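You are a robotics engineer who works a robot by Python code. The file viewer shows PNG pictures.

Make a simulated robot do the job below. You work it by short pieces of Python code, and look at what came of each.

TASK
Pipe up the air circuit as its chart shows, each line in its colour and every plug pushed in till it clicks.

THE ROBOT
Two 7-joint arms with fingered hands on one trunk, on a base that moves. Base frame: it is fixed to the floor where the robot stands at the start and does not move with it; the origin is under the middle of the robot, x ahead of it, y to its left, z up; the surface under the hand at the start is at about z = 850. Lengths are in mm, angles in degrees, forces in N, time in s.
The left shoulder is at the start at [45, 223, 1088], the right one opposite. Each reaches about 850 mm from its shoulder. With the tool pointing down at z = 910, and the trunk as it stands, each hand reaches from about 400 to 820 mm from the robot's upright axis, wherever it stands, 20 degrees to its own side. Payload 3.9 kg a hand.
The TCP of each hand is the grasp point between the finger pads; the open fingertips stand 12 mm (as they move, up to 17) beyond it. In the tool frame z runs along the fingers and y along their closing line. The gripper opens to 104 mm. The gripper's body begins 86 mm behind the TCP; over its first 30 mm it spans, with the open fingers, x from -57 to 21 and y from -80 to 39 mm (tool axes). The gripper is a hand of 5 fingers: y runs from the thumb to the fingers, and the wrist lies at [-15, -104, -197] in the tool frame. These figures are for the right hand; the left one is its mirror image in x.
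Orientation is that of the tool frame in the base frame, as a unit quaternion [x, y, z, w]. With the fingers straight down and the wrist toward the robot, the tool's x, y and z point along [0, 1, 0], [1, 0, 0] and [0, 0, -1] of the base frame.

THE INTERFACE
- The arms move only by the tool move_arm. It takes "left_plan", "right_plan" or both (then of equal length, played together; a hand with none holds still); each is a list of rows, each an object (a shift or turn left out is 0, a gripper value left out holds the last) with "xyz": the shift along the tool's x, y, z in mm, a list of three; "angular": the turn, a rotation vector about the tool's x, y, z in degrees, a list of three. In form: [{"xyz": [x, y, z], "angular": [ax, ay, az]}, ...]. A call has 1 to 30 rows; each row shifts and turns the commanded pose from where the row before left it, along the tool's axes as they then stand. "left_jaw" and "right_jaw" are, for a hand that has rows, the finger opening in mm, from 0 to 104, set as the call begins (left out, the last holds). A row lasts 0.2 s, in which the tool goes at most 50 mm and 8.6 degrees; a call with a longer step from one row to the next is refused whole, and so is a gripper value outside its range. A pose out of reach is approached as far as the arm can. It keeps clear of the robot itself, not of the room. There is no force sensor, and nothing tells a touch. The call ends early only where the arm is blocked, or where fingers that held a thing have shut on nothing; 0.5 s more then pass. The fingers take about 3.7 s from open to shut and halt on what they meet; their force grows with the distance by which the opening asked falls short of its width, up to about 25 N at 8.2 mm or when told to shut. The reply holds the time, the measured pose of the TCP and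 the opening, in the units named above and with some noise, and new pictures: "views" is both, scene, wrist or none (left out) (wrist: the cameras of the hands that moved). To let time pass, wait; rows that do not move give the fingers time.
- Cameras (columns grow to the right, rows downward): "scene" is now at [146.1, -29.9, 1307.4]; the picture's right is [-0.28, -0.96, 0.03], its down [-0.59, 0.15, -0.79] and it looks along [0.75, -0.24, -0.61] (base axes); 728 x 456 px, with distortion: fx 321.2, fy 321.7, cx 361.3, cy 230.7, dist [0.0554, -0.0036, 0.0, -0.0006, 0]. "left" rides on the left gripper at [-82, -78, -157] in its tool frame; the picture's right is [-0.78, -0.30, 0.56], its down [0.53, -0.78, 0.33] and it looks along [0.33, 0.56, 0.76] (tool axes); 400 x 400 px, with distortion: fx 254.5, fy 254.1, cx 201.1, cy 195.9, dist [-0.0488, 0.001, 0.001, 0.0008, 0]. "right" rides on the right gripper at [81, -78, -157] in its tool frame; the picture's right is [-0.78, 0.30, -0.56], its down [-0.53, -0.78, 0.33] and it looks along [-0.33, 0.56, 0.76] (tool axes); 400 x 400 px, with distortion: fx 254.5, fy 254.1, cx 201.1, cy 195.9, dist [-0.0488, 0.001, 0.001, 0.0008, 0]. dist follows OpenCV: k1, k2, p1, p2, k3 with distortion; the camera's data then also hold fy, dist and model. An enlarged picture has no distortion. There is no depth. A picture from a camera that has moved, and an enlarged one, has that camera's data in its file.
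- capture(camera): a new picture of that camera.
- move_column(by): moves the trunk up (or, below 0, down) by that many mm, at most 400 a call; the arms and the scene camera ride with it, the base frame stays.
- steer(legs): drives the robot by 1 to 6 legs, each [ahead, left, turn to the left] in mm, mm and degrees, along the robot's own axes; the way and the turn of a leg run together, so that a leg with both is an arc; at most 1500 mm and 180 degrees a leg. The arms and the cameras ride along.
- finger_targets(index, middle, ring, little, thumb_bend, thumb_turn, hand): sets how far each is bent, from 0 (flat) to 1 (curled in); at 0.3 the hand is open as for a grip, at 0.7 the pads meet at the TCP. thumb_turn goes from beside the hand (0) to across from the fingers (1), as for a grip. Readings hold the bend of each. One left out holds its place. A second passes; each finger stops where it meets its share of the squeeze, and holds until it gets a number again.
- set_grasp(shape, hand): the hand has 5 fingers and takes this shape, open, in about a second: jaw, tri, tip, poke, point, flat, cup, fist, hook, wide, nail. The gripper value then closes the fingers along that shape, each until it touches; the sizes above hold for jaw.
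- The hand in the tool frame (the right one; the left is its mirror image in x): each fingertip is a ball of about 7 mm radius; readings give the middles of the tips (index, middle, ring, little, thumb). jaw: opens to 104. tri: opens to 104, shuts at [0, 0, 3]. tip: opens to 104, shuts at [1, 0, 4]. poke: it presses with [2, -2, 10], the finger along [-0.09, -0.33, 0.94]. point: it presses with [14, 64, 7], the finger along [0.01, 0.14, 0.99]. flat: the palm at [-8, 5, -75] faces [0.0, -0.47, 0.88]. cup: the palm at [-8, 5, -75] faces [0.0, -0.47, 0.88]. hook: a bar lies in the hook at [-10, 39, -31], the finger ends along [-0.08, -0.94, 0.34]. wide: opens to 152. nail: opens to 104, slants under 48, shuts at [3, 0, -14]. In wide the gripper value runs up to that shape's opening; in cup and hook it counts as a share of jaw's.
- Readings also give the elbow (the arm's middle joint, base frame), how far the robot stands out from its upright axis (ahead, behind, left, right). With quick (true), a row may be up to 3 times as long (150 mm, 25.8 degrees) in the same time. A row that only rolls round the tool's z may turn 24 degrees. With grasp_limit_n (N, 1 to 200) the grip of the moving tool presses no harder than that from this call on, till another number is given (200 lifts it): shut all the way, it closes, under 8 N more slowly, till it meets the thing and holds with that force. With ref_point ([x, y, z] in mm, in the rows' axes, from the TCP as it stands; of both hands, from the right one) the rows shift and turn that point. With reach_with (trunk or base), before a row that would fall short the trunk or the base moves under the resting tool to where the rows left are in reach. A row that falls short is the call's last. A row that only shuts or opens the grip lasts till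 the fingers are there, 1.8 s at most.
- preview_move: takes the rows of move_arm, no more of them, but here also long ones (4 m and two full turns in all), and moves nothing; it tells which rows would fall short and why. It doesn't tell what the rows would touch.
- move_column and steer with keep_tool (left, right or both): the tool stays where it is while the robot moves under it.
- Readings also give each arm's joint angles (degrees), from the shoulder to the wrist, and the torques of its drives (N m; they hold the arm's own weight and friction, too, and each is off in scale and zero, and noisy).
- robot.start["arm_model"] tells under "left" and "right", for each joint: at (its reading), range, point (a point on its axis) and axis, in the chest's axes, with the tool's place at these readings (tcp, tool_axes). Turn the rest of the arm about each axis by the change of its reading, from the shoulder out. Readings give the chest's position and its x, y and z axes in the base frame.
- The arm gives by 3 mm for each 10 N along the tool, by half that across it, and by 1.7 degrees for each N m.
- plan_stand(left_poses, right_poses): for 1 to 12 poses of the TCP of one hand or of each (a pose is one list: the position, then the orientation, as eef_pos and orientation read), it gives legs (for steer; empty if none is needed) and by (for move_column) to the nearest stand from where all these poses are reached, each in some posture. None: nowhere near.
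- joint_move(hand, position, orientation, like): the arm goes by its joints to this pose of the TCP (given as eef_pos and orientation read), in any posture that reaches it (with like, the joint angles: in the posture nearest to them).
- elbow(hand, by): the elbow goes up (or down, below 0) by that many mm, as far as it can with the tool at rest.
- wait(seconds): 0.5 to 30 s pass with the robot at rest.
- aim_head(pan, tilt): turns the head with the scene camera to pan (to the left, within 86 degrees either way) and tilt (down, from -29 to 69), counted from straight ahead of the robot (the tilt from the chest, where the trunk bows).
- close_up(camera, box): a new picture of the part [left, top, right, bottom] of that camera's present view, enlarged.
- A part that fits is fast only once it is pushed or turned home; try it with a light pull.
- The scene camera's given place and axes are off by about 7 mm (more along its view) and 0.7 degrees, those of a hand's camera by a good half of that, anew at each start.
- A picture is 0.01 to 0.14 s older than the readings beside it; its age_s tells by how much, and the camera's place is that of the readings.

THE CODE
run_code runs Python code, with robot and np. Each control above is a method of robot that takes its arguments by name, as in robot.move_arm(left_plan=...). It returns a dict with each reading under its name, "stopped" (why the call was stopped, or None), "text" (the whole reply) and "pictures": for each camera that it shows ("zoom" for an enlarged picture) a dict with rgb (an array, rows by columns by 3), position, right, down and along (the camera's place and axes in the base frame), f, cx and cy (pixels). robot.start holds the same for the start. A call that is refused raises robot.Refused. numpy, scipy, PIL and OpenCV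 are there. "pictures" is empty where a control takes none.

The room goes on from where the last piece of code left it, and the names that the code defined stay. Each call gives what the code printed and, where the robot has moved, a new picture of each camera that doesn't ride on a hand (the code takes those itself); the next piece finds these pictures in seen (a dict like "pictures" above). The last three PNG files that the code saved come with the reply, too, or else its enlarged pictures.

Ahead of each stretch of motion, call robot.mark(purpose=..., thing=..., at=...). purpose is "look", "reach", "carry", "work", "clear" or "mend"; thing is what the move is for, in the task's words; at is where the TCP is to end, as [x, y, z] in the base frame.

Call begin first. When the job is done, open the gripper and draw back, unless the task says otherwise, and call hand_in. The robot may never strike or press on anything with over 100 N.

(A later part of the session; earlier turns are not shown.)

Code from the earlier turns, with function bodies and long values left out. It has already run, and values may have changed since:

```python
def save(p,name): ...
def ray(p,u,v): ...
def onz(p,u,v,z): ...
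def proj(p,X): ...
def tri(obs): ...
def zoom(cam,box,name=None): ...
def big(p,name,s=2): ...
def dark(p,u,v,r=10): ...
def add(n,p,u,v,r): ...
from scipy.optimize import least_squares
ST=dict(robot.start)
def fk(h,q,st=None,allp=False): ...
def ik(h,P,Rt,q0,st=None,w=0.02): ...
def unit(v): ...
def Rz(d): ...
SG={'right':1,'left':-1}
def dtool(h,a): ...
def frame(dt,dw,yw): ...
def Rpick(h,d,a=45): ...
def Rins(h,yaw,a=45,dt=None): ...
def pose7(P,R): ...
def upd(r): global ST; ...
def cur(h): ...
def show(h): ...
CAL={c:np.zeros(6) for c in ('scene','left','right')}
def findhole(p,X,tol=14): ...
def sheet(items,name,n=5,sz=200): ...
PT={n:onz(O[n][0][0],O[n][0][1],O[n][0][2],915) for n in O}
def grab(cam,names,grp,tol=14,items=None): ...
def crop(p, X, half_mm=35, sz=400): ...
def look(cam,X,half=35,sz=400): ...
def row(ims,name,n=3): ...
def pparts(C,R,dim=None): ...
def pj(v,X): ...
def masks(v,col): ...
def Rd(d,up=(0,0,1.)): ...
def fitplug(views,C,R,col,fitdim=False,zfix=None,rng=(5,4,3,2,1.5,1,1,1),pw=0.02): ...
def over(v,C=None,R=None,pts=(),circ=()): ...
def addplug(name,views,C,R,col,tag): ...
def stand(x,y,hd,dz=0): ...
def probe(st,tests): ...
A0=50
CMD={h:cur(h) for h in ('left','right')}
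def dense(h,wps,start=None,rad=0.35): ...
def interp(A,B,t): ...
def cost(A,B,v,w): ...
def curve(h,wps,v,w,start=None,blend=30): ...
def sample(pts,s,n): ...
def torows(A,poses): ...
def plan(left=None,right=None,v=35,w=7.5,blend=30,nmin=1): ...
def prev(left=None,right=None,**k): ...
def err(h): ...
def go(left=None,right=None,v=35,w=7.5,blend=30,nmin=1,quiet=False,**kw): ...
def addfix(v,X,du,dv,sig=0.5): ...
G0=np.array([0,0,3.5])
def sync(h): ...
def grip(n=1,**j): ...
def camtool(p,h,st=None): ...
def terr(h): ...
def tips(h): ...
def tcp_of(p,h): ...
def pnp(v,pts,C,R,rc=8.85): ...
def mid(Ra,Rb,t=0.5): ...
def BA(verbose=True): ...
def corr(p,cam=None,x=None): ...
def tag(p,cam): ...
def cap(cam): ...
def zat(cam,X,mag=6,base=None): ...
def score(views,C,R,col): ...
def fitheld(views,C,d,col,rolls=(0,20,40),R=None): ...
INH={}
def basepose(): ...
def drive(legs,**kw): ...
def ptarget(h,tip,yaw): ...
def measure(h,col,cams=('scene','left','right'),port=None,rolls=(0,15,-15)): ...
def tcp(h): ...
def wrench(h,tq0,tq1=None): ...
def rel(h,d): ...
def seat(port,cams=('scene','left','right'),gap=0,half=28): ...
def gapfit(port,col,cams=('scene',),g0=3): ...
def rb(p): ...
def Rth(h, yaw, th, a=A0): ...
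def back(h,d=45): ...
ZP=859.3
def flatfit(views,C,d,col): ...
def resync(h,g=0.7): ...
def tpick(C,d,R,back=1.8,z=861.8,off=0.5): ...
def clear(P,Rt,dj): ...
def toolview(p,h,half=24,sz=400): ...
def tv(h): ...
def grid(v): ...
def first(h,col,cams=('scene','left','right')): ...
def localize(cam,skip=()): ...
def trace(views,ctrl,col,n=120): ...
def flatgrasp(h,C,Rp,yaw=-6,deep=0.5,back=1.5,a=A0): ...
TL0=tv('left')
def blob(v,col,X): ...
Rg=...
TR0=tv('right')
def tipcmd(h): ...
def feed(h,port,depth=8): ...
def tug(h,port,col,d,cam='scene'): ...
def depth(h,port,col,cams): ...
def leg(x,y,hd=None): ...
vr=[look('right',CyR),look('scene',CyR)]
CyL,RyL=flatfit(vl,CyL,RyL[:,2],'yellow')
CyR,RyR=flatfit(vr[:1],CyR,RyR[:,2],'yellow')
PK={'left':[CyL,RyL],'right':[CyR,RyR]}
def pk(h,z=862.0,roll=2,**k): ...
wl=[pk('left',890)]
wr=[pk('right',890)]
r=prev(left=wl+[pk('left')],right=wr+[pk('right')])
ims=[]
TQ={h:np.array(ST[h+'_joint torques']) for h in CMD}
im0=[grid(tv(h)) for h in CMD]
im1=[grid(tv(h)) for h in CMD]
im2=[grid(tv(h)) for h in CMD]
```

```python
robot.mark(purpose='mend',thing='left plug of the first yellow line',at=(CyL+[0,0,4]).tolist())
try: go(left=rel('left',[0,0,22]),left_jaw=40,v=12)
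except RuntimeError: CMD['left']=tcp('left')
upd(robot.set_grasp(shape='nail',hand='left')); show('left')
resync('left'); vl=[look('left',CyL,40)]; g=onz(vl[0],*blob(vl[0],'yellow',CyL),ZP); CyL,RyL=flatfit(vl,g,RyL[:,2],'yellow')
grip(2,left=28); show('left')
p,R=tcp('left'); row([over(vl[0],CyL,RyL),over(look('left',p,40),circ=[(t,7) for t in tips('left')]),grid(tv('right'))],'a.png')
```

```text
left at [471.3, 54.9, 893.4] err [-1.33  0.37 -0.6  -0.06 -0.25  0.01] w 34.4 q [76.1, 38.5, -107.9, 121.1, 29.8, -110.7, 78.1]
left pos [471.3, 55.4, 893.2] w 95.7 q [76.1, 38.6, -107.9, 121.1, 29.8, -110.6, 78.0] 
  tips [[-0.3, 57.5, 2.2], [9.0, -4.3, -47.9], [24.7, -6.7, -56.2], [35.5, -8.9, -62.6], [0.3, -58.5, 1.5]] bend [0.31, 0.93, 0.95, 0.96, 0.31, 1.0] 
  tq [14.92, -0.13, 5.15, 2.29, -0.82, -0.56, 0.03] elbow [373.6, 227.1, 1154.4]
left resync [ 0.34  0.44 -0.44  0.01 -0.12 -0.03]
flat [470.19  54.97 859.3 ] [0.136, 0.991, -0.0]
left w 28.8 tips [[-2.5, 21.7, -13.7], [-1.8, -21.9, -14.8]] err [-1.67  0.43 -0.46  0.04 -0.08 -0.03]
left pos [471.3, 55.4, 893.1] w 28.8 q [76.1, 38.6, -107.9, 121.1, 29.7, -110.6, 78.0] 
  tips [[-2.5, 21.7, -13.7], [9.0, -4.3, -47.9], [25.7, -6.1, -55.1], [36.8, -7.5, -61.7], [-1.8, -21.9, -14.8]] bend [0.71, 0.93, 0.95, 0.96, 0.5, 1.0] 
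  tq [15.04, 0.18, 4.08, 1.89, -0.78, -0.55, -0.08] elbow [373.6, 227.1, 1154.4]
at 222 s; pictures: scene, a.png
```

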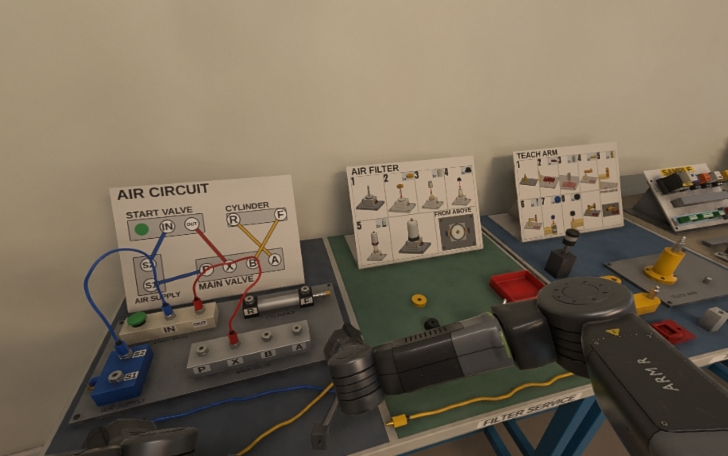

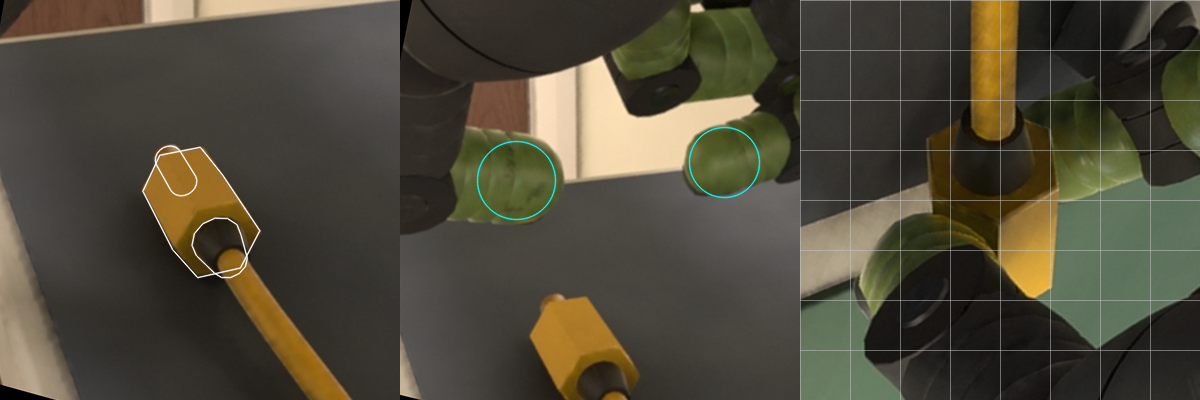

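```python
from scipy.optimize import minimize
def rod(th0,L,EI,m,H,V,n=40):
    # weight per mm =1; H pulls the far stem outward, V pushes it up
    ds=L/n; l=np.r_[np.full(n,ds),45]; load=np.r_[(L-(np.arange(n)+.5)*ds)+m-V,m*20/45-V]
    def E(t):
        d=np.diff(np.r_[th0,t]); g=EI/ds*(d-np.r_[d[1:],0])+l*(load*np.cos(t)+H*np.sin(t))
        return (EI/ds*d@d/2+(l*(load*np.sin(t)-H*np.cos(t))).sum())/1e4,g/1e4
    t=minimize(E,np.full(n+1,-.7),jac=True,method='L-BFGS-B').x; return (l*np.cos(t)).sum(),(l*np.sin(t)).sum(),np.degrees(t[-1]),EI*(th0-t[0])/ds
def f(x):
    EI,m=np.exp(x); a=rod(0,194,EI,m,0,0); b=rod(np.radians(45),388,EI,m,0,0)
    return [a[0]-25*np.cos(np.radians(a[2]))-74,b[0]+14-80,(x[1]-np.log(250))*3]
EIh,mh=np.exp(least_squares(f,np.log([1e6,250]),diff_step=1e-3).x); print(EIh,mh,f(np.log([EIh,mh])),'full hang M',rod(np.radians(45),388,EIh,mh,0,0)[3])
for th in (0,20):
    for V in (260,220,180,140,100): print(th,V,np.round(rod(np.radians(th),388,EIh,mh,0.6*V,V)))
for th in (0,10,20):
    prev(right=[([545,-335,1200],Rth('right',15,th))])
```

```text
616202.5002337944 106.49189534532906 [np.float64(-0.5996798038251256), np.float64(0.677888802133765), np.float64(-2.5601761069571403)] full hang M 29705.779647569045
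0 260 [ 389.    9.   43. 9341.]
0 220 [  380.   -61.    37. 11604.]
0 180 [  359.  -141.    26. 13802.]
0 140 [  321.  -230.     8. 15869.]
0 100 [  254.  -323.   -21. 17776.]
20 260 [  393.    26.    43. 12797.]
20 220 [  386.   -45.    37. 15060.]
20 180 [  367.  -126.    26. 17295.]
20 140 [  330.  -217.     8. 19425.]
20 100 [  263.  -313.   -21. 21411.]
11 every row is in reach
right fingertips at the last pose, as now bent (base frame): [[558.0, -333.0, 1196.0], [534.0, -305.0, 1250.0], [534.0, -313.0, 1266.0], [534.0, -319.0, 1278.0], [534.0, -339.0, 1197.0]]
11 every row is in reach
right fingertips at the last pose, as now bent (base frame): [[558.0, -332.0, 1196.0], [536.0, -313.0, 1255.0], [537.0, -325.0, 1269.0], [538.0, -333.0, 1280.0], [533.0, -338.0, 1197.0]]
11 every row is in reach
right fingertips at the last pose, as now bent (base frame): [[558.0, -331.0, 1196.0], [539.0, -323.0, 1258.0], [540.0, -337.0, 1270.0], [542.0, -346.0, 1279.0], [533.0, -338.0, 1197.0]]
at 222 s; pictures: scene
```

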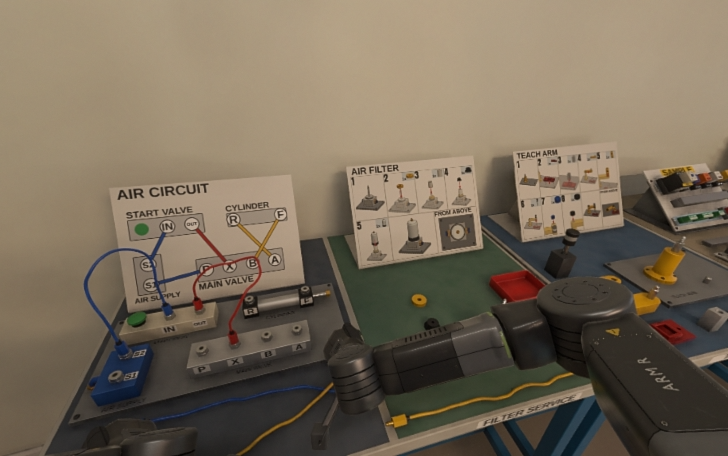

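```python
upd(robot.set_grasp(shape='tip',hand='left'))
wl=[([478,25,945],Rth('left',0,65))]; wr=[([546,-350,930],Rth('right',22,0)),([545,-335,1212],Rth('right',12,0))]
r=prev(left=wl,right=wr); assert 'every row' in r['text']
T0=tv('right')
try: go(left=wl,right=wr,v=22,left_jaw=30)
finally:
    show('right'); row([cap('left'),cap('right'),grid(T0),grid(tv('right'))],'a.png',2)
```

```text
11 every row is in reach
left fingertips at the last pose, as now bent (base frame): [[534.0, 23.0, 943.0], [473.0, 52.0, 985.0], [470.0, 70.0, 985.0], [469.0, 84.0, 986.0], [419.0, 23.0, 944.0]]
right fingertips at the last pose, as now bent (base frame): [[558.0, -333.0, 1208.0], [535.0, -304.0, 1262.0], [535.0, -313.0, 1278.0], [535.0, -319.0, 1290.0], [534.0, -338.0, 1209.0]]
left at [476.2, 24.5, 945.8] err [-1.8  -0.5   0.8   0.33  0.33  0.01] w 30.5 q [72.2, 77.0, -93.0, 131.0, 39.9, -43.8, 88.1]
right at [541.9, -333.9, 1211.6] err [-3.1   1.1  -0.4  -0.1   0.09  0.15] w 9.0 q [115.3, 25.3, -91.8, 104.3, -118.4, 100.7, -139.8]
right pos [541.9, -333.9, 1211.6] w 9.0 q [115.3, 25.3, -91.8, 104.3, -118.4, 100.7, -139.8] 
  tips [[0.7, 13.8, 4.8], [-7.4, -1.9, -59.1], [-24.9, -3.8, -66.1], [-36.2, -5.3, -71.5], [2.6, -10.9, 3.0]] bend [0.64, 1.0, 1.0, 1.0, 0.67, 1.0] 
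  tq [21.52, 0.68, 6.36, -2.05, -1.41, -0.08, 0.05] elbow [311.1, -524.2, 1345.4]
at 228 s; pictures: scene, a.png
```

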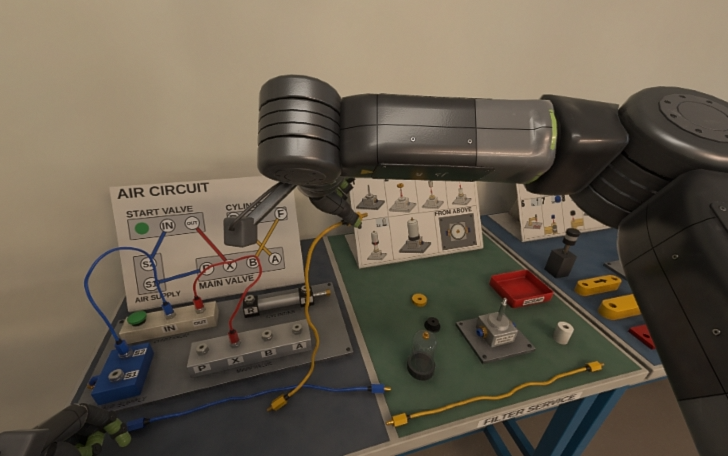

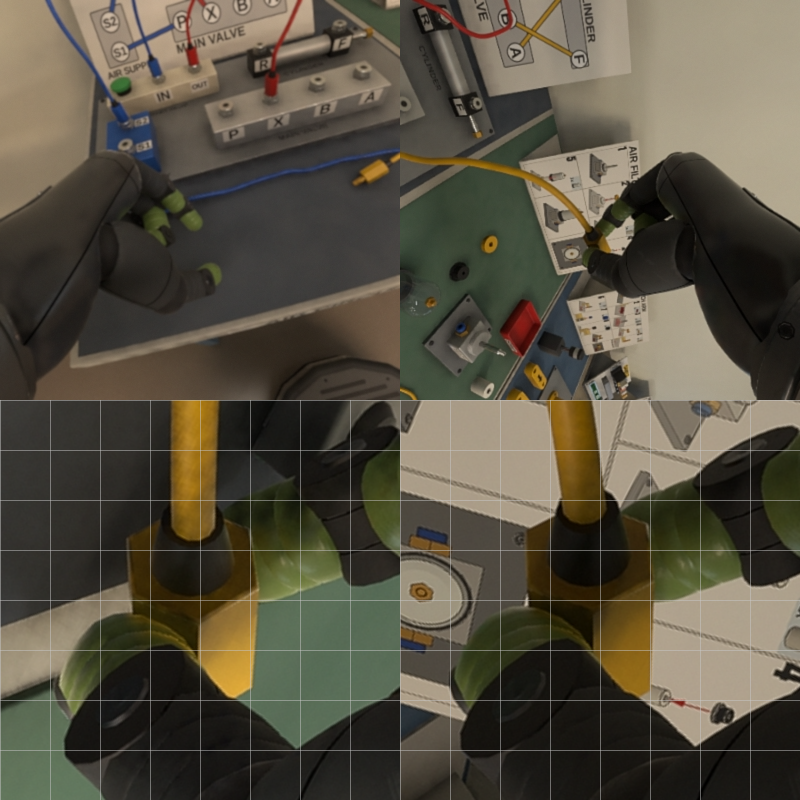

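```python
for c in ('scene','left'): localize(c)
g,e=tri([(corr(cap('scene')),280,402),(corr(cap('left')),374,171)]); print(g,e)
for k in range(2):
    vs=[look(c,g,32) for c in ('scene','left')]; g,Rg=fitheld(vs,g,[-.15,.85,-.5] if k==0 else Rg[:,2],'yellow',rolls=(0,15,30,45))
TG=flatgrasp('left',g,Rg,yaw=8,deep=0.2,back=1.5); print(TG, [TG[0]+TG[1]@[0,y,3.5] for y in (21,-21)])
row(vs+[over(v,g,Rg) for v in vs],'a.png',2)
```

```text
scene ['S1', 'P', 'R', 'B', 'A'] [ 0.16  0.17  0.12  0.01 -0.02 -0.03] chi2 0.3
left ['S1', 'P', 'R', 'B', 'A'] [ 1.32  0.65  0.74 -0.01 -0.01  0.06] chi2 4.3
[ 521.21 -185.85  864.32] [0.5, 0.5]
held C [ 520.88 -184.29  865.15] d [-0.016, 0.887, -0.462] tilt 62.5 tip [ 520.47 -162.17  853.61] scores [472, 468, 484, 480]
held C [ 520.88 -184.25  865.15] d [-0.015, 0.885, -0.465] tilt 62.3 tip [ 520.5  -162.17  853.54] scores [481, 490, 484, 491]
closing line [ 1.    0.01 -0.02] azimuth 0.4165217544207255
(array([ 521.47, -186.41,  869.09]), array([[-0.  ,  1.  , -0.02],
       [ 0.98,  0.01,  0.21],
       [ 0.21, -0.02, -0.98]])) [array([ 542.4 , -185.52,  865.27]), array([ 500.41, -185.82,  866.06])]
at 228 s; pictures: a.png
```

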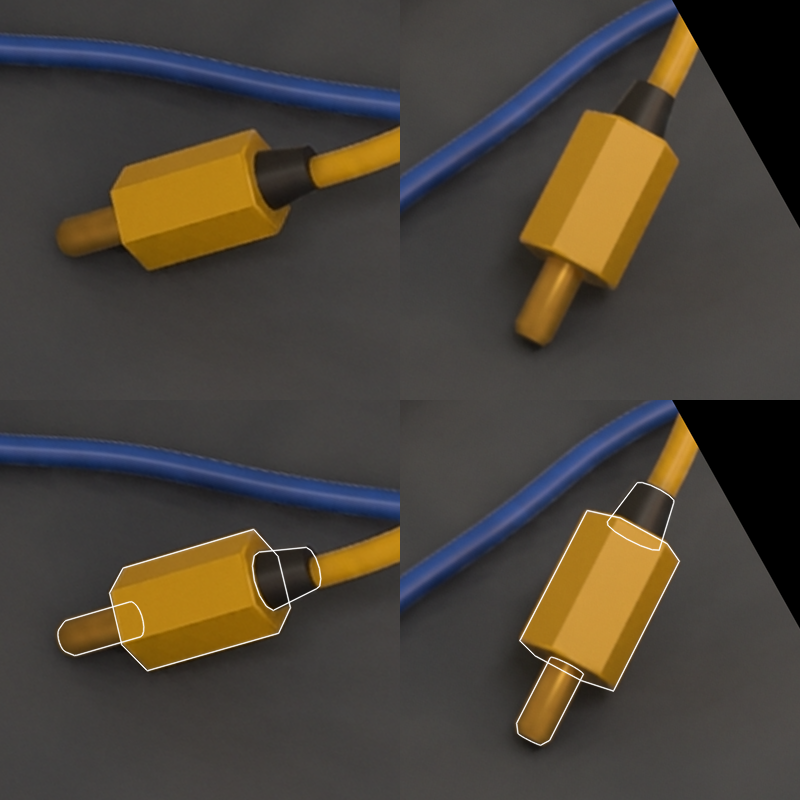

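```python
def outw(h,R): return R@[SG[h]*np.cos(np.radians(A0)),0,np.sin(np.radians(A0))]
resync('left',0.9)
wl=[(TG[0]-32*outw('left',TG[1]),TG[1])]; r=prev(left=wl+[TG]); assert 'every row' in r['text']
robot.mark(purpose='mend',thing='left plug of the first yellow line',at=TG[0].tolist())
go(left=wl,v=28); show('left')
localize('left'); resync('left',0.7)
vs=[look(c,g+[0,0,8],36) for c in ('scene','left')]
row([over(v,g,Rg,circ=[(t,7) for t in tips('left')]) for v in vs],'a.png')
```

```text
left resync [-1.    0.05  0.02  0.26  0.24 -0.01]
8 every row is in reach
left fingertips at the last pose, as now bent (base frame): [[544.0, -186.0, 866.0], [519.0, -188.0, 918.0], [516.0, -174.0, 929.0], [515.0, -164.0, 939.0], [499.0, -187.0, 868.0]]
left at [521.9, -173.2, 897.3] err [-0.   -1.69 -0.1  -0.07 -0.17  0.17] w 30.5 q [77.8, 14.8, -98.3, 99.5, 40.2, -94.4, 91.0]
left pos [521.9, -173.2, 897.3] w 30.5 q [77.8, 14.8, -98.3, 99.5, 40.2, -94.4, 91.0] 
  tips [[0.0, 21.6, 4.0], [9.0, -4.3, -47.9], [25.7, -6.1, -55.1], [36.8, -7.5, -61.7], [0.5, -22.9, 3.3]] bend [0.58, 0.93, 0.95, 0.96, 0.59, 1.0] 
  tq [18.51, -2.04, 5.85, 0.86, -0.75, -0.36, -0.1] elbow [414.7, 97.9, 1148.6]
left ['B', 'A'] [ 0.63  1.19 -0.07 -0.11  0.02  0.04] chi2 2.9
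left resync [ 0.45 -1.04  0.32 -0.03 -0.09  0.09]
at 231 s; pictures: scene, a.png
```

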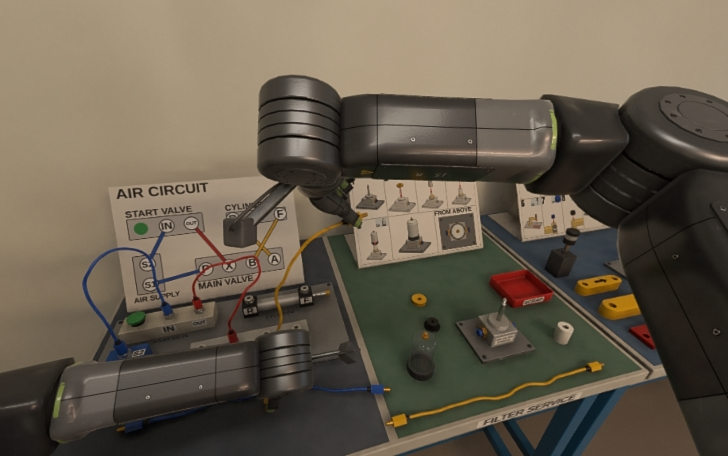

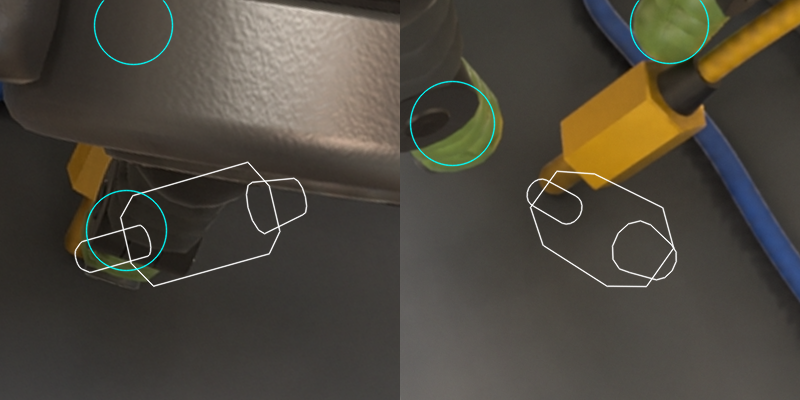

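```python
tip0=np.array([520.5,-162.2,853.0])
vs=[look(c,tip0+[5,-5,25],45) for c in ('scene','left')]
c0,e=tri([(vs[1],*blob(vs[1],'yellow',tip0+[5,-5,25]))]+[(vs[0],*pj(vs[0],tip0+[8,-2,22])[0])]); print(c0,e)
# centre lies on the left camera's ray, 25 mm from the stem's foot
o,d=ray(vs[1],*blob(vs[1],'yellow',tip0+[5,-5,25])); ts_=np.arange(150,260,0.2); dd=np.abs(np.linalg.norm(o+ts_[:,None]*d-tip0,axis=1)-25); i=np.where((dd[1:-1]<dd[:-2])&(dd[1:-1]<dd[2:]))[0]+1; print([o+ts_[k]*d for k in i])
c0=o+ts_[i[0]]*d; g,Rg=fitheld(vs,c0,tip0-c0,'yellow',rolls=(0,15,30,45))
row([over(v,g,Rg,circ=[(t,7) for t in tips('left')]) for v in vs]+[cap('left')],'a.png'); print(tips('left'))
zoom('scene',[200,200,420,430],'b.png');
```

```text
[ 539.35 -163.37  860.03] [0.7, 0.7]
[array([ 533.81, -171.65,  871.98]), array([ 544.76, -156.63,  851.31])]
held C [ 536.49 -171.56  872.34] d [-0.522, 0.395, -0.756] tilt 40.9 tip [ 523.47 -161.69  853.47] scores [182, 169, 169, 185]
[[ 544.49 -171.84  893.96]
 [ 500.01 -171.89  895.51]]
at 231 s; pictures: a.png, b.png
```

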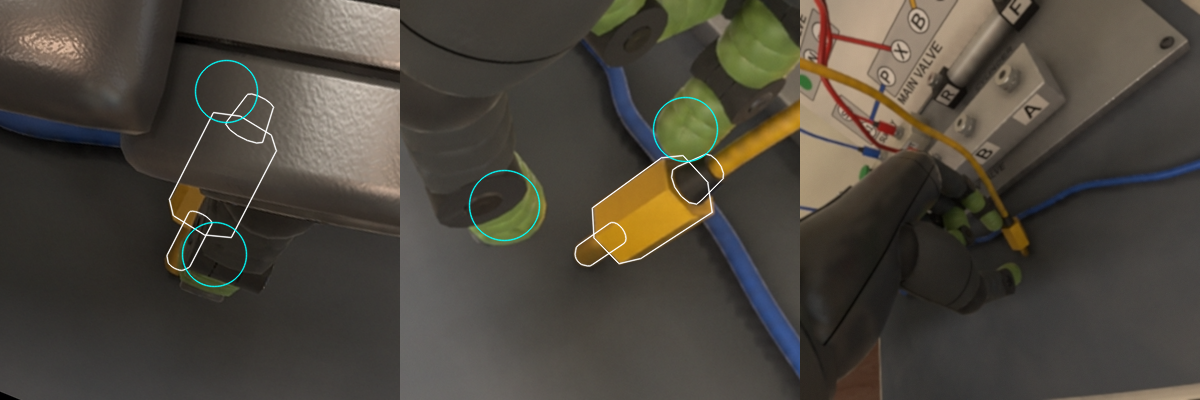

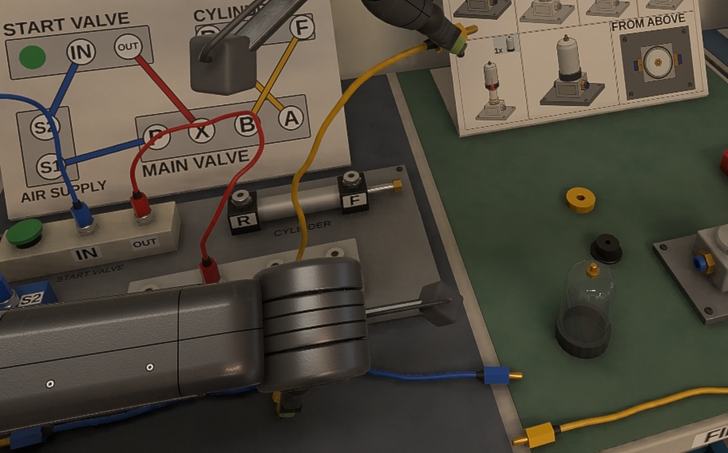

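```python
go(left=[([524,-152,900],Rth('left',0,52))],right=rel('right',[0,0,24]),v=8,w=6)
upd(robot.wait(seconds=1.0))
for c in ('scene','left'): localize(c)
g=np.array([526,-195,872.])
vs=[look(c,g,55) for c in ('scene','left')]
row(vs+[grid(tv('right'))],'a.png')
```

```text
left at [523.7, -152.3, 902.1] err [-0.3  -0.3   2.1   0.07  0.11  0.23] w 30.5 q [71.3, 33.3, -92.4, 112.3, 32.0, -74.2, 98.3]
right at [544.9, -333.4, 1236.6] err [-0.1   1.6   0.6   0.01  0.05  0.24] w 8.8 q [120.1, 24.7, -93.8, 102.1, -114.4, 99.0, -141.0]
scene ['S1', 'P', 'R', 'F', 'B', 'A'] [ 0.16  0.08  0.24  0.   -0.02 -0.03] chi2 0.4
left ['R', 'B', 'A'] [ 0.69 -0.15  0.65  0.01  0.03  0.03] chi2 1.4
at 234 s; pictures: scene, a.png
```

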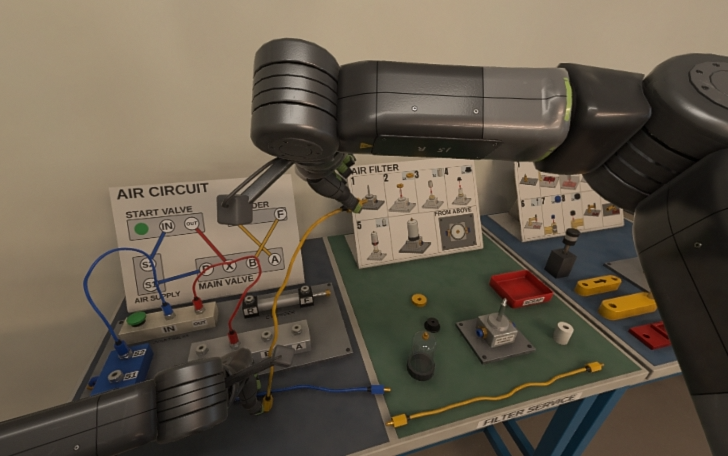

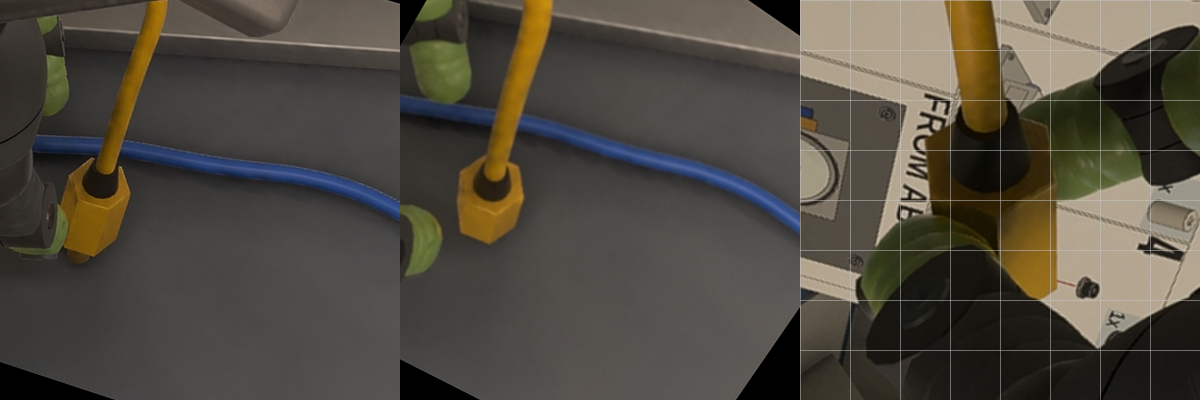

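```python
g,e=tri([(v,*blob(v,'yellow',g)) for v in vs]); print(g,e); g=g+[0,0,2]
for k in range(3):
    vs=[look(c,g,32) for c in ('scene','left')]; g,Rg=fitheld(vs,g,tip0-g if k==0 else Rg[:,2],'yellow',rolls=(0,15,30,45))
TG=flatgrasp('left',g,Rg,yaw=0,deep=0.2,back=1.2); print(TG, [TG[0]+TG[1]@[0,y,3.5] for y in (21,-21)])
row(vs+[over(v,g,Rg) for v in vs],'a.png',2)
```

```text
[ 546.66 -160.57  834.24] [3.8, 3.8]
held C [ 527.4  -163.25  863.67] d [-0.759, -0.095, 0.644] tilt 130.1 tip [ 508.45 -165.63  879.73] scores [186, 244, 176, 189]
held C [ 528.11 -162.82  861.56] d [-0.757, -0.088, 0.648] tilt 130.4 tip [ 509.22 -165.01  877.72] scores [253, 119, 256, 266]
held C [ 528.06 -162.85  861.88] d [-0.765, -0.088, 0.638] tilt 129.7 tip [ 508.98 -165.03  877.81] scores [261, 185, 265, 267]
closing line [ 0.63 -0.32  0.71] azimuth -26.869618510646184
(array([ 530.66, -165.05,  859.29]), array([[-0.68,  0.63, -0.38],
       [-0.67, -0.32,  0.67],
       [ 0.3 ,  0.71,  0.64]])) [array([ 542.52, -169.4 ,  876.43]), array([ 516.11, -156.02,  846.63])]
at 234 s; pictures: a.png
```

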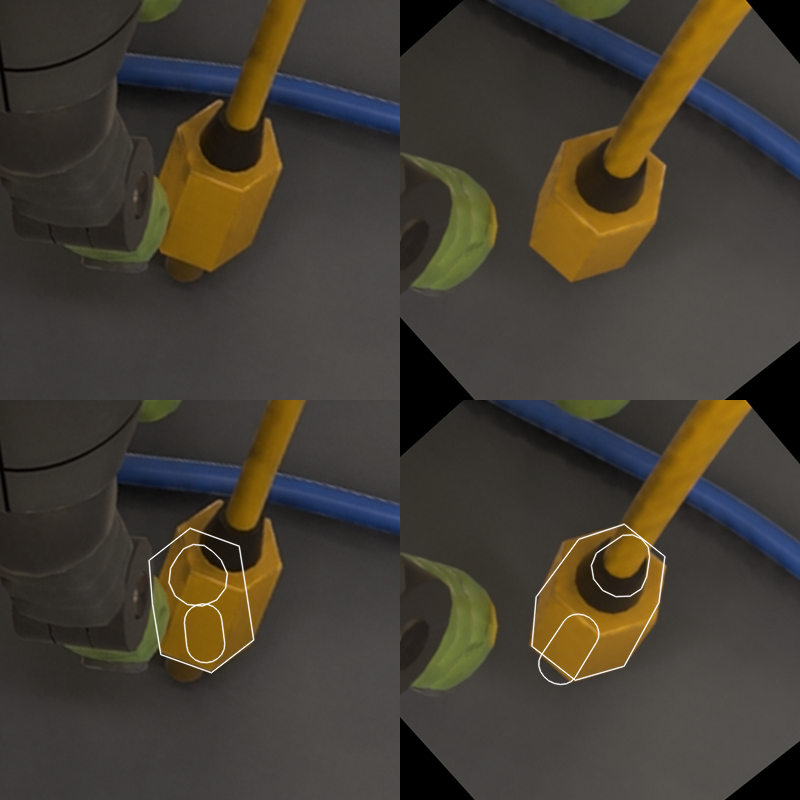

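```python
tip0=onz(vs[0],184,270,852); rc_,e=tri([(vs[0],228,148),(vs[1],211,182)]); print(tip0,rc_,e,np.linalg.norm(rc_-tip0))
d=unit(tip0-rc_); g=tip0-25*d
for k in range(2):
    vs=[look(c,g,32) for c in ('scene','left')]; g,Rg=fitheld(vs,g,d if k==0 else Rg[:,2],'yellow',rolls=(0,15,30,45))
TG=flatgrasp('left',g,Rg,yaw=0,deep=0.2,back=1.2); print(TG, [TG[0]+TG[1]@[0,y,3.5] for y in (21,-21)])
row([over(v,g,Rg) for v in vs],'a.png',2)
```

```text
[ 520.74 -160.76  852.  ] [ 521.57 -167.72  886.59] [0.1, 0.1] 35.29618643879597
held C [ 520.79 -165.46  876.63] d [0.014, 0.205, -0.979] tilt 11.9 tip [ 521.15 -160.34  852.22] scores [509, 506, 501, 509]
held C [ 520.82 -165.45  876.53] d [0.016, 0.205, -0.979] tilt 11.8 tip [ 521.22 -160.35  852.11] scores [514, 514, 514, 505]
closing line [ 0.97 -0.24 -0.04] azimuth -14.08361223645704
(array([ 521.86, -163.93,  880.39]), array([[ 0.17,  0.97, -0.18],
       [ 0.77, -0.24, -0.59],
       [-0.62, -0.04, -0.78]])) [array([ 541.59, -171.12,  876.91]), array([ 500.88, -160.9 ,  878.38])]
at 234 s; pictures: a.png
```

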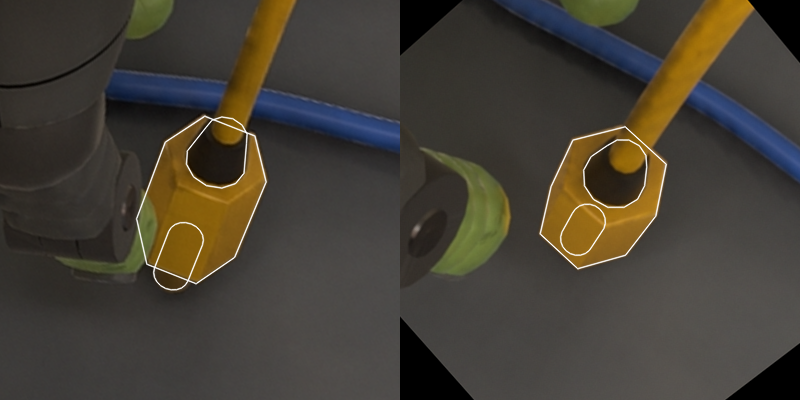

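```python
resync('left',0.9)
wl=[(TG[0]-14*outw('left',TG[1])+[0,0,3],TG[1]),TG]; r=prev(left=wl); assert 'every row' in r['text']
go(left=wl,v=10,blend=5)
for c in ('scene','left'): localize(c)
def inhand(h,g,Rg,col,cams):
    vs=[look(c,g,30) for c in cams]; g2,R2=fitheld(vs,g,None,col,rolls=(0,),R=Rg); p,R=tcp(h); c=R.T@(g2-p)-G0
    o=np.array([c@(R.T@outw(h,R)),c[1],c@dtool(h,A0)]); print('out,y,axial',o,'terr',terr(h)); return o,[over(v,g2,R2,circ=[(t,7) for t in tips(h)]) for v in vs],g2,R2
o,ims_,g,Rg=inhand('left',g,Rg,'yellow',('scene','left'))
if abs(o[0]+0.3)<1.3 and abs(o[1])<2.5 and abs(o[2]-1)<2.5:
    grip(2,left=0); ims_+=[grid(tv('left')),grid(TL0)]
row(ims_,'a.png',2)
```

```text
left resync [-0.08  0.2   1.04  0.19  0.13  0.23]
6 every row is in reach
left fingertips at the last pose, as now bent (base frame): [[542.0, -172.0, 876.0], [528.0, -128.0, 911.0], [529.0, -110.0, 908.0], [531.0, -97.0, 906.0], [499.0, -160.0, 879.0]]
left at [521.5, -164.7, 880.9] err [-0.36 -0.77  0.51 -0.22 -0.02 -0.1 ] w 30.5 q [63.4, 44.4, -90.9, 104.9, 41.4, -29.6, 85.7]
scene ['S1', 'P', 'R', 'F', 'B', 'A'] [-0.07  0.29  0.34  0.01 -0.   -0.03] chi2 1.2
left ['R', 'B', 'A'] [ 1.29  0.77 -1.1   0.03 -0.01 -0.06] chi2 4.3
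held C [ 521.03 -165.94  877.45] d [-0.021, 0.212, -0.977] tilt 12.3 tip [ 520.5  -160.63  853.08] scores [457]
out,y,axial [-0.4  -0.25 -0.24] terr [-0.06 -0.31 -0.53 -0.11  0.02  0.1 ]
left w 9.5 tips [[-1.6, 12.5, 4.3], [0.5, -12.0, 2.5]] err [-0.36 -0.37  0.21 -0.16  0.21  0.08]
at 238 s; pictures: scene, a.png
```

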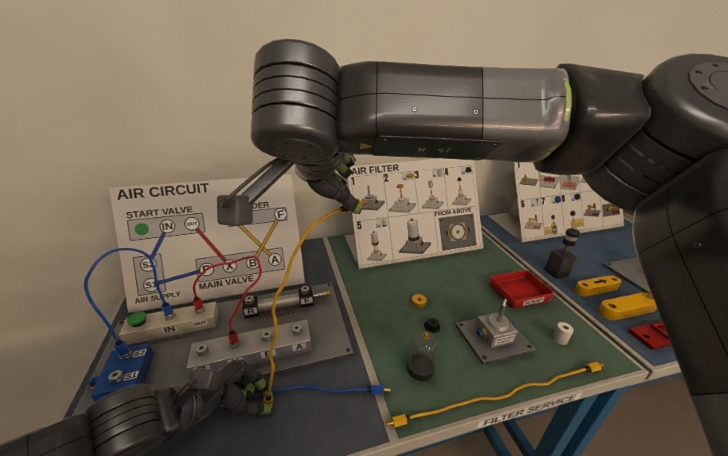

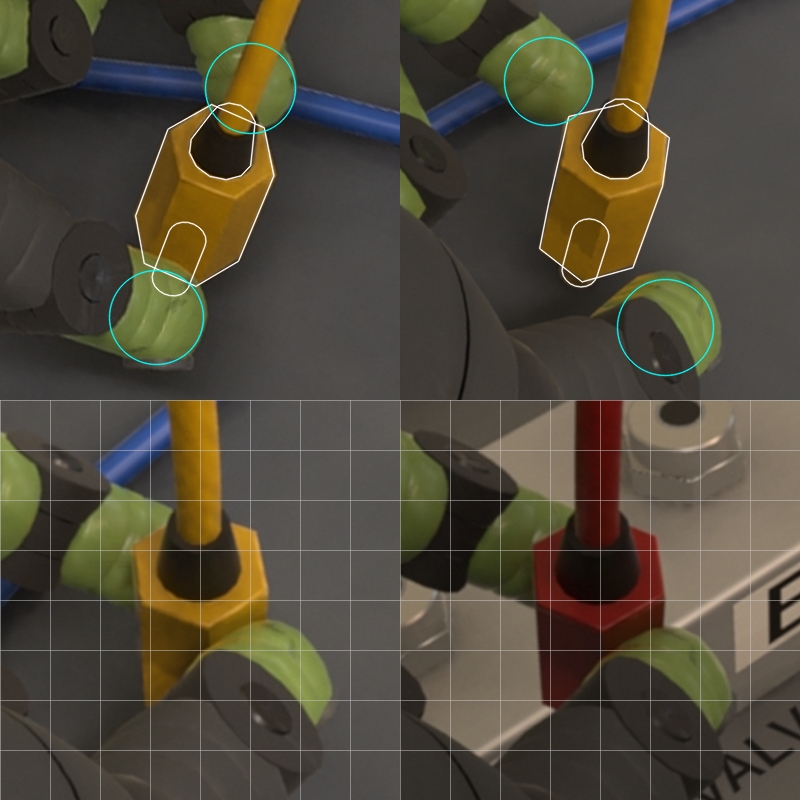

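```python
robot.mark(purpose='carry',thing='first yellow line, to R and A',at=(PT['R']+[0,0,35]).tolist())
TL1=tv('left'); TR1=tv('right')
wl=[(rb([455,110,1000]),Rth('left',-6,68)),(rb([444,170,1130]),Rth('left',-3,70))]; wr=[(rb([520,-160,1120]),Rth('right',3,48)),(rb([550,-60,990]),Rins('right',-4,A0))]
r=prev(left=wl,right=wr); assert 'every row' in r['text']
go(left=wl,right=wr,v=25,w=6); show('right')
assert ST['right_elbow'][2]>1000 and ST['right_gripper_width']>5 and ST['left_gripper_width']>5
drive([leg(160,-200)])
for c in CAL: localize(c)
for h in CMD: resync(h,0.95)
row(first('right','yellow')+[grid(TR1),grid(tv('right')),grid(tv('left'))],'a.png'); row([cap('left'),cap('right')],'b.png')
```

```text
14 every row is in reach
left fingertips at the last pose, as now bent (base frame): [[528.0, -36.0, 1126.0], [516.0, 4.0, 1173.0], [513.0, 20.0, 1172.0], [514.0, 34.0, 1171.0], [505.0, -33.0, 1128.0]]
right fingertips at the last pose, as now bent (base frame): [[611.0, -270.0, 988.0], [591.0, -323.0, 1022.0], [588.0, -339.0, 1013.0], [586.0, -351.0, 1007.0], [586.0, -269.0, 989.0]]
left at [518.2, -32.6, 1128.6] err [ 0.93  1.05 -1.4  -0.34 -0.14 -0.06] w 9.5 q [92.7, 67.3, -78.3, 124.8, 75.4, -59.8, 76.2]
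right at [596.6, -271.5, 989.4] err [-0.79  2.39 -0.6  -0.03 -0.28  0.2 ] w 8.8 q [69.6, 45.9, -81.8, 96.4, -110.0, 25.4, -111.5]
right pos [596.6, -271.5, 989.4] w 8.8 q [69.6, 45.9, -81.8, 96.4, -110.0, 25.4, -111.5] 
  tips [[1.3, 14.5, 5.4], [-7.4, -1.9, -59.1], [-24.9, -3.8, -66.1], [-36.2, -5.3, -71.5], [0.6, -10.8, 3.5]] bend [0.64, 1.0, 1.0, 1.0, 0.67, 1.0] 
  tq [21.44, 1.79, 7.72, 1.97, -0.17, -0.82, 0.06] elbow [247.7, -619.9, 1135.4]
base [159.7, -196.8, -6.4]
left [-2.35  0.37 -1.52 -0.25 -0.12 -0.04]
right [-2.01 -2.35  0.33 -0.11 -0.26  0.12]
scene ['S1', 'P', 'R', 'F', 'B', 'A'] [-0.08 -0.46  0.24 -0.03 -0.02 -0.09] chi2 10.3
left ['S1', 'F', 'B', 'A'] [ 0.16 -0.34  0.8  -0.05 -0.02  0.  ] chi2 2.4
right ['R', 'B', 'A'] [-0.23  0.27 -0.02  0.05  0.05  0.05] chi2 1.4
left resync [-1.25 -1.54 -1.54 -0.31 -0.09 -0.07]
right resync [-1.16 -2.05 -0.5  -0.07 -0.21  0.15]
held C [ 699.25 -314.65  985.75] d [-0.033, -0.009, -0.999] tilt 2.0 tip [ 698.42 -314.86  960.82] scores [450, 456, 444, 427]
right in hand [0.47 0.46 6.38] [-0.77 -0.03  0.63] roll 44.80747807946169
at 245 s; pictures: scene, a.png, b.png
```

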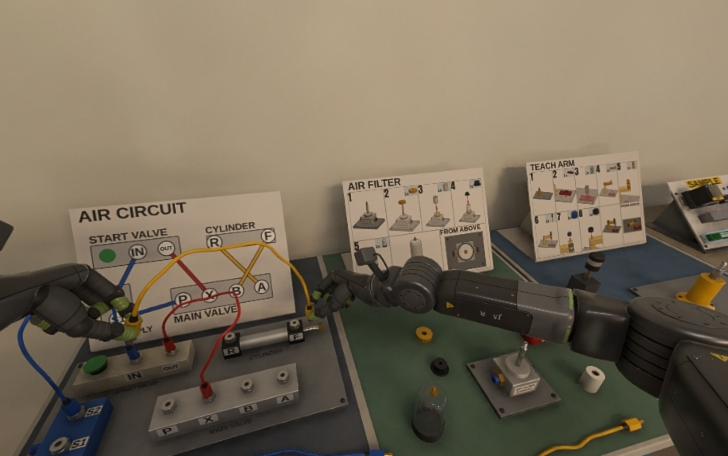

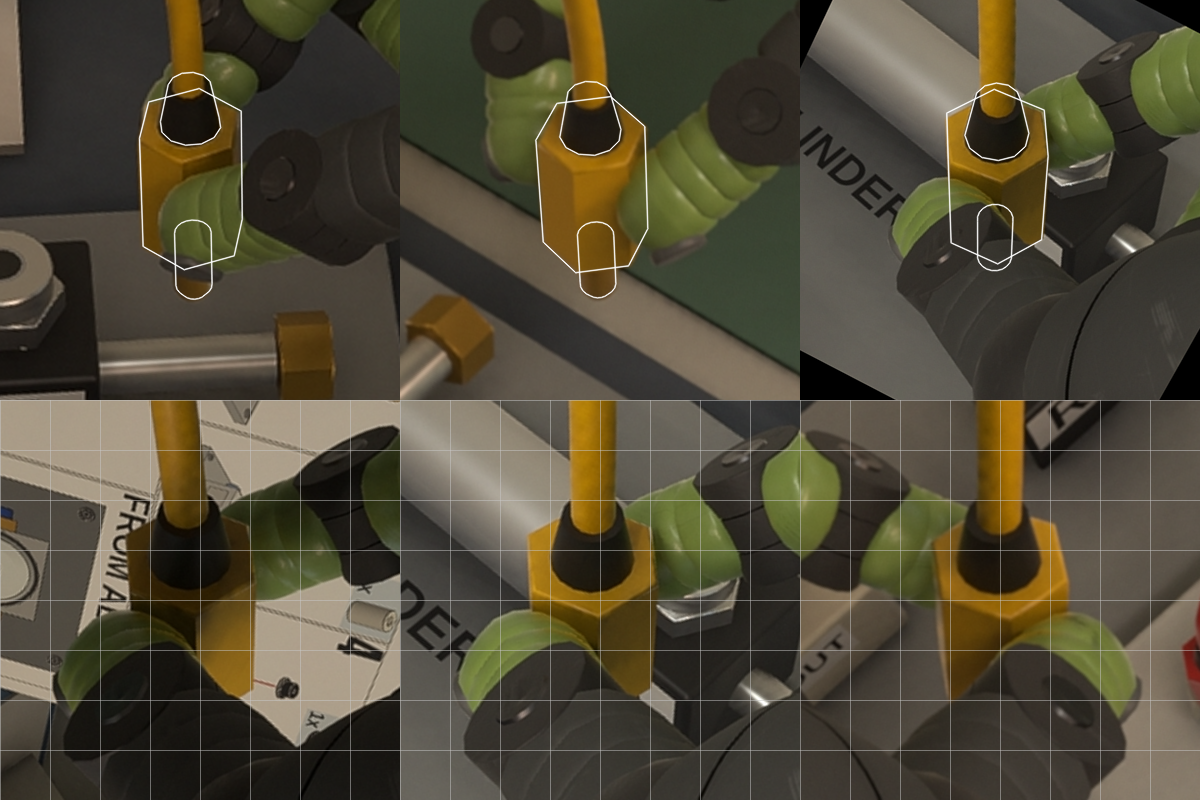

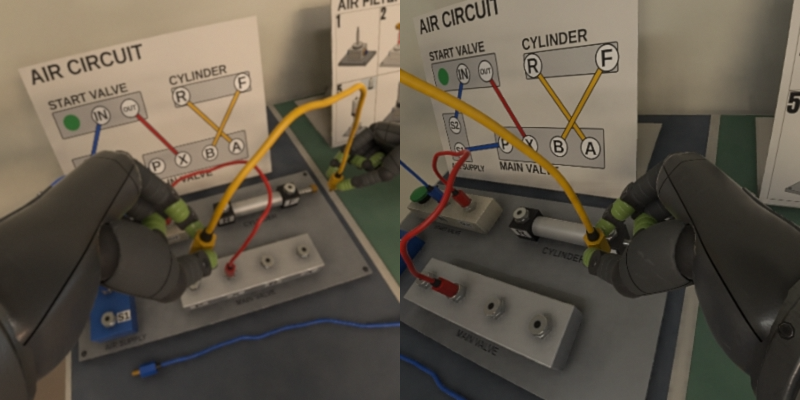

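```python
TR1=tv('right')
tr=ptarget('right',PT['R']+[0,0,6],-4)
robot.mark(purpose='carry',thing='yellow plug, to R',at=tr[0].tolist())
wr=[(tr[0]+[5,-70,25],tr[1]),(tr[0]+[0,0,12],tr[1]),tr]
r=prev(right=wr+[(tr[0]-[0,0,34],tr[1])]); assert 'every row' in r['text']
go(right=wr,v=22); show('right')
for c in CAL: localize(c)
row(measure('right','yellow',port='R')+[grid(TR1),grid(tv('right')),cap('left')],'a.png')
```

```text
8 every row is in reach
right fingertips at the last pose, as now bent (base frame): [[785.0, -160.0, 907.0], [765.0, -214.0, 940.0], [762.0, -230.0, 931.0], [760.0, -242.0, 925.0], [760.0, -160.0, 907.0]]
right at [770.7, -164.0, 942.3] err [-1.07  0.73 -0.16 -0.3   0.01 -0.17] w 8.8 q [65.6, 16.2, -80.1, 70.5, -127.2, 24.2, -102.5]
right pos [770.7, -164.0, 942.3] w 8.8 q [65.6, 16.2, -80.1, 70.5, -127.2, 24.2, -102.5] 
  tips [[1.3, 14.5, 5.4], [-7.4, -1.9, -59.1], [-24.9, -3.8, -66.1], [-36.2, -5.3, -71.5], [0.6, -10.8, 3.5]] bend [0.64, 1.0, 1.0, 1.0, 0.67, 1.0] 
  tq [24.88, -0.13, 6.76, 3.03, -0.27, -0.82, 0.01] elbow [429.6, -529.7, 1091.0]
scene ['S1', 'P', 'B', 'A'] [-0.08  0.16  0.14 -0.    0.02 -0.03] chi2 1.3
left ['S1', 'B', 'A'] [-0.08 -0.47 -0.18  0.05 -0.04  0.04] chi2 0.9
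right ['P'] [-0.08 -0.19  0.09  0.02 -0.    0.01] chi2 0.1
held C [ 772.91 -158.71  937.78] d [0.012, 0.023, -1.0] tilt 1.5 tip [ 773.21 -158.13  912.84] scores [325, 244, 329]
right in hand [0.23 0.56 7.69] [-0.76 -0.02  0.65] ('tip-port', array([0.5 , 1.42, 5.  ]))
at 247 s; pictures: scene, a.png
```

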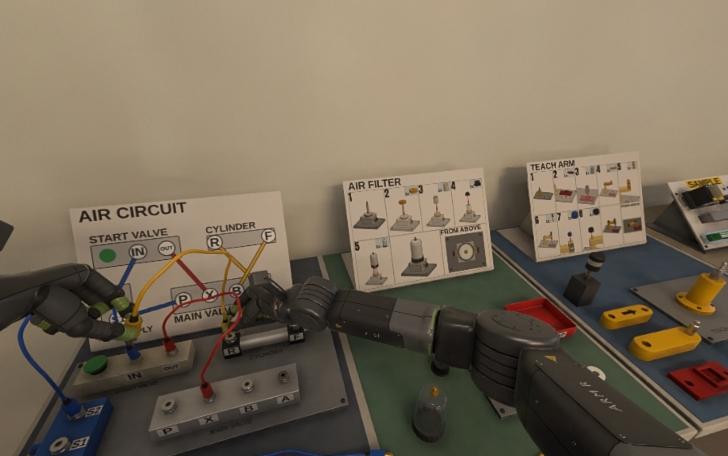

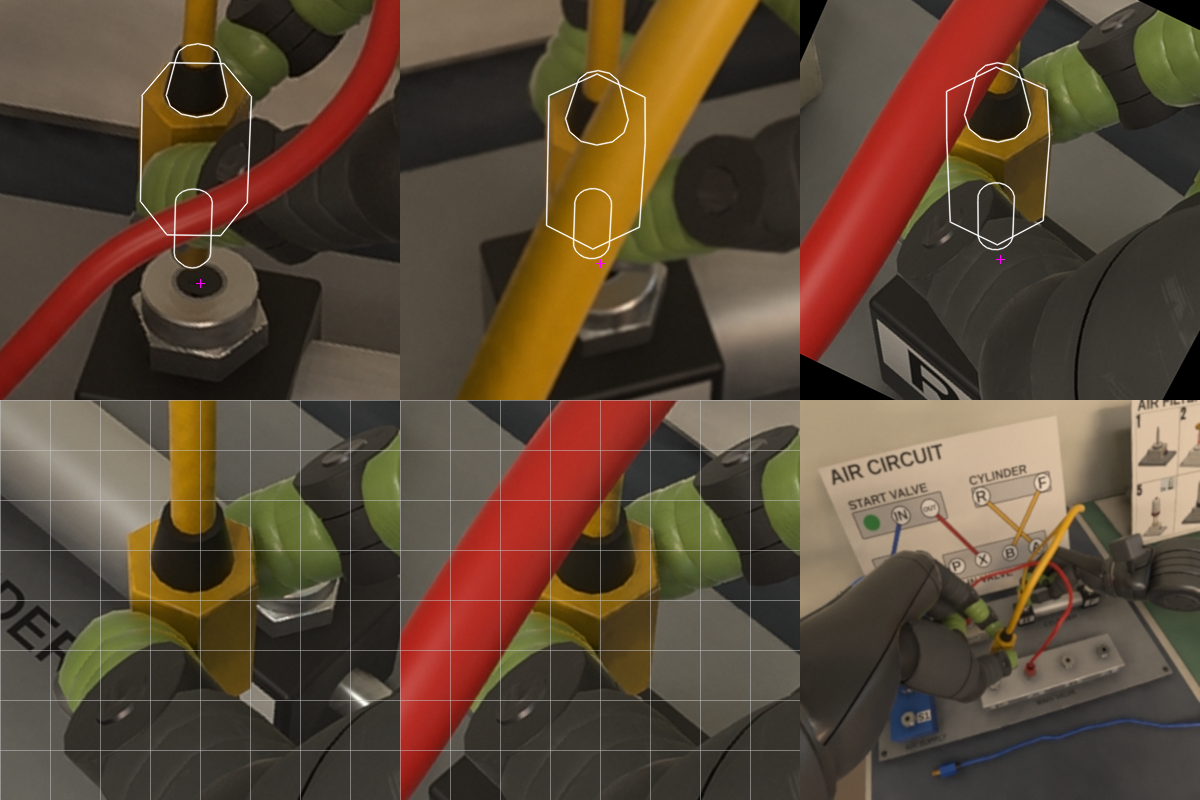

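```python
INH['right']=(INH['right'][0]+CMD['right'][1].T@[-0.5,-0.2,0.5],INH['right'][1])
feed('right','R')
localize('scene')
row(seat('R')+[grid(tv('right'))],'a.png',4)
```

```text
right at [771.0, -165.2, 930.8] err [-0.78  0.75  1.84 -0.09 -0.21 -0.09] w 9.8 q [64.8, 15.8, -80.6, 68.9, -126.7, 22.4, -103.6]
force [ 2.08  2.35 -5.48] [ 0.16 -0.1   3.91 -0.11 -0.27 -0.04]
scene ['S1', 'P', 'B', 'A'] [-0.25  0.16  0.08  0.01  0.01 -0.06] chi2 1.4
at 250 s; pictures: scene, a.png
```

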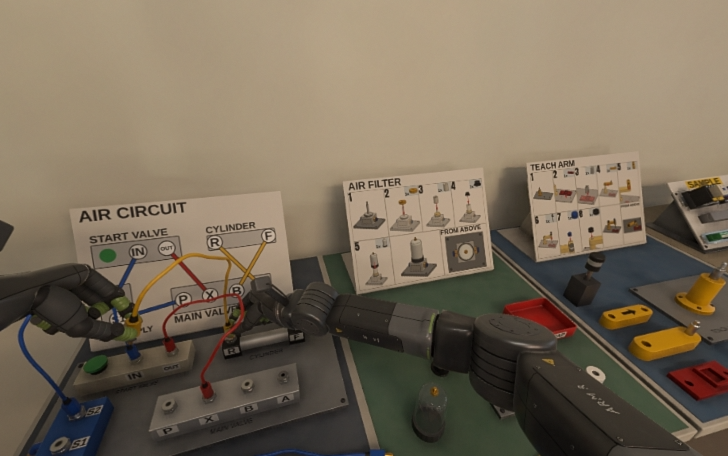

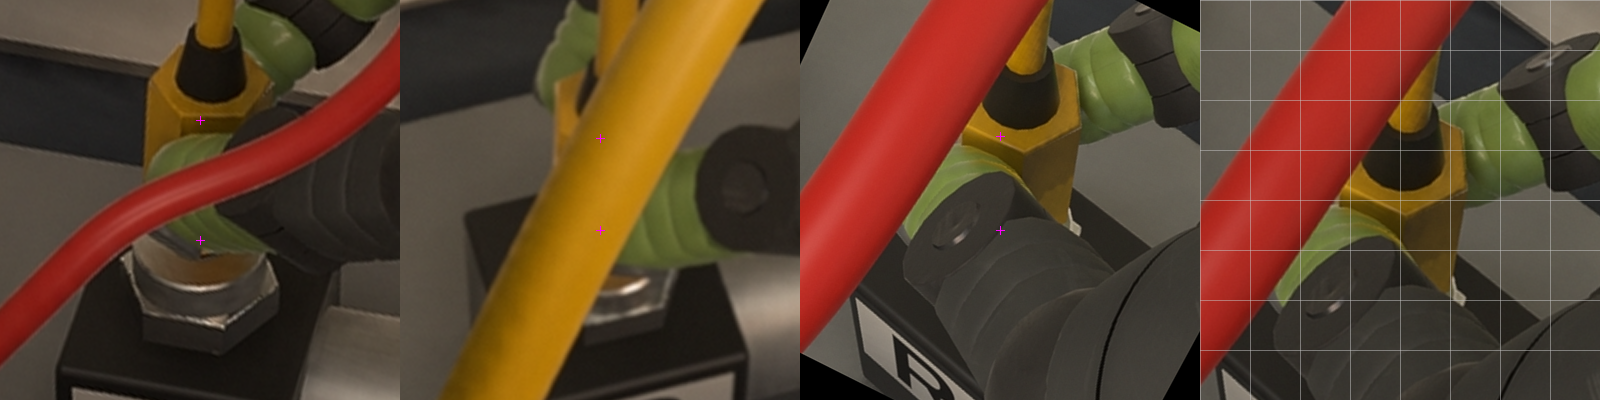

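```python
p,R=CMD['right']
go(right=[(p+[-1.0,1.0,-2],R),(p+[-2.0,1.3,-16],R)],v=3,blend=1); print(wrench('right',TQ['right']),terr('right'))
localize('scene'); gapfit('R','yellow',('scene',))
row(seat('R')+[grid(tv('right'))],'a.png',4)
```

```text
right at [769.2, -164.1, 922.0] err [-0.58  0.55  9.04  0.33 -0.66 -0.11] w 9.1 q [63.8, 15.1, -80.8, 67.5, -127.2, 20.6, -103.9]
[  0.12   4.83 -15.45] [ 1.38  0.2   9.56  0.3  -0.71 -0.13]
scene ['S1', 'P', 'B', 'A'] [-0.16  0.19  0.13  0.01  0.02 -0.04] chi2 2.0
R score,gap,roll,dx [array([ 0.63, -0.75, 32.  , -0.  ])]
at 251 s; pictures: scene, a.png
```

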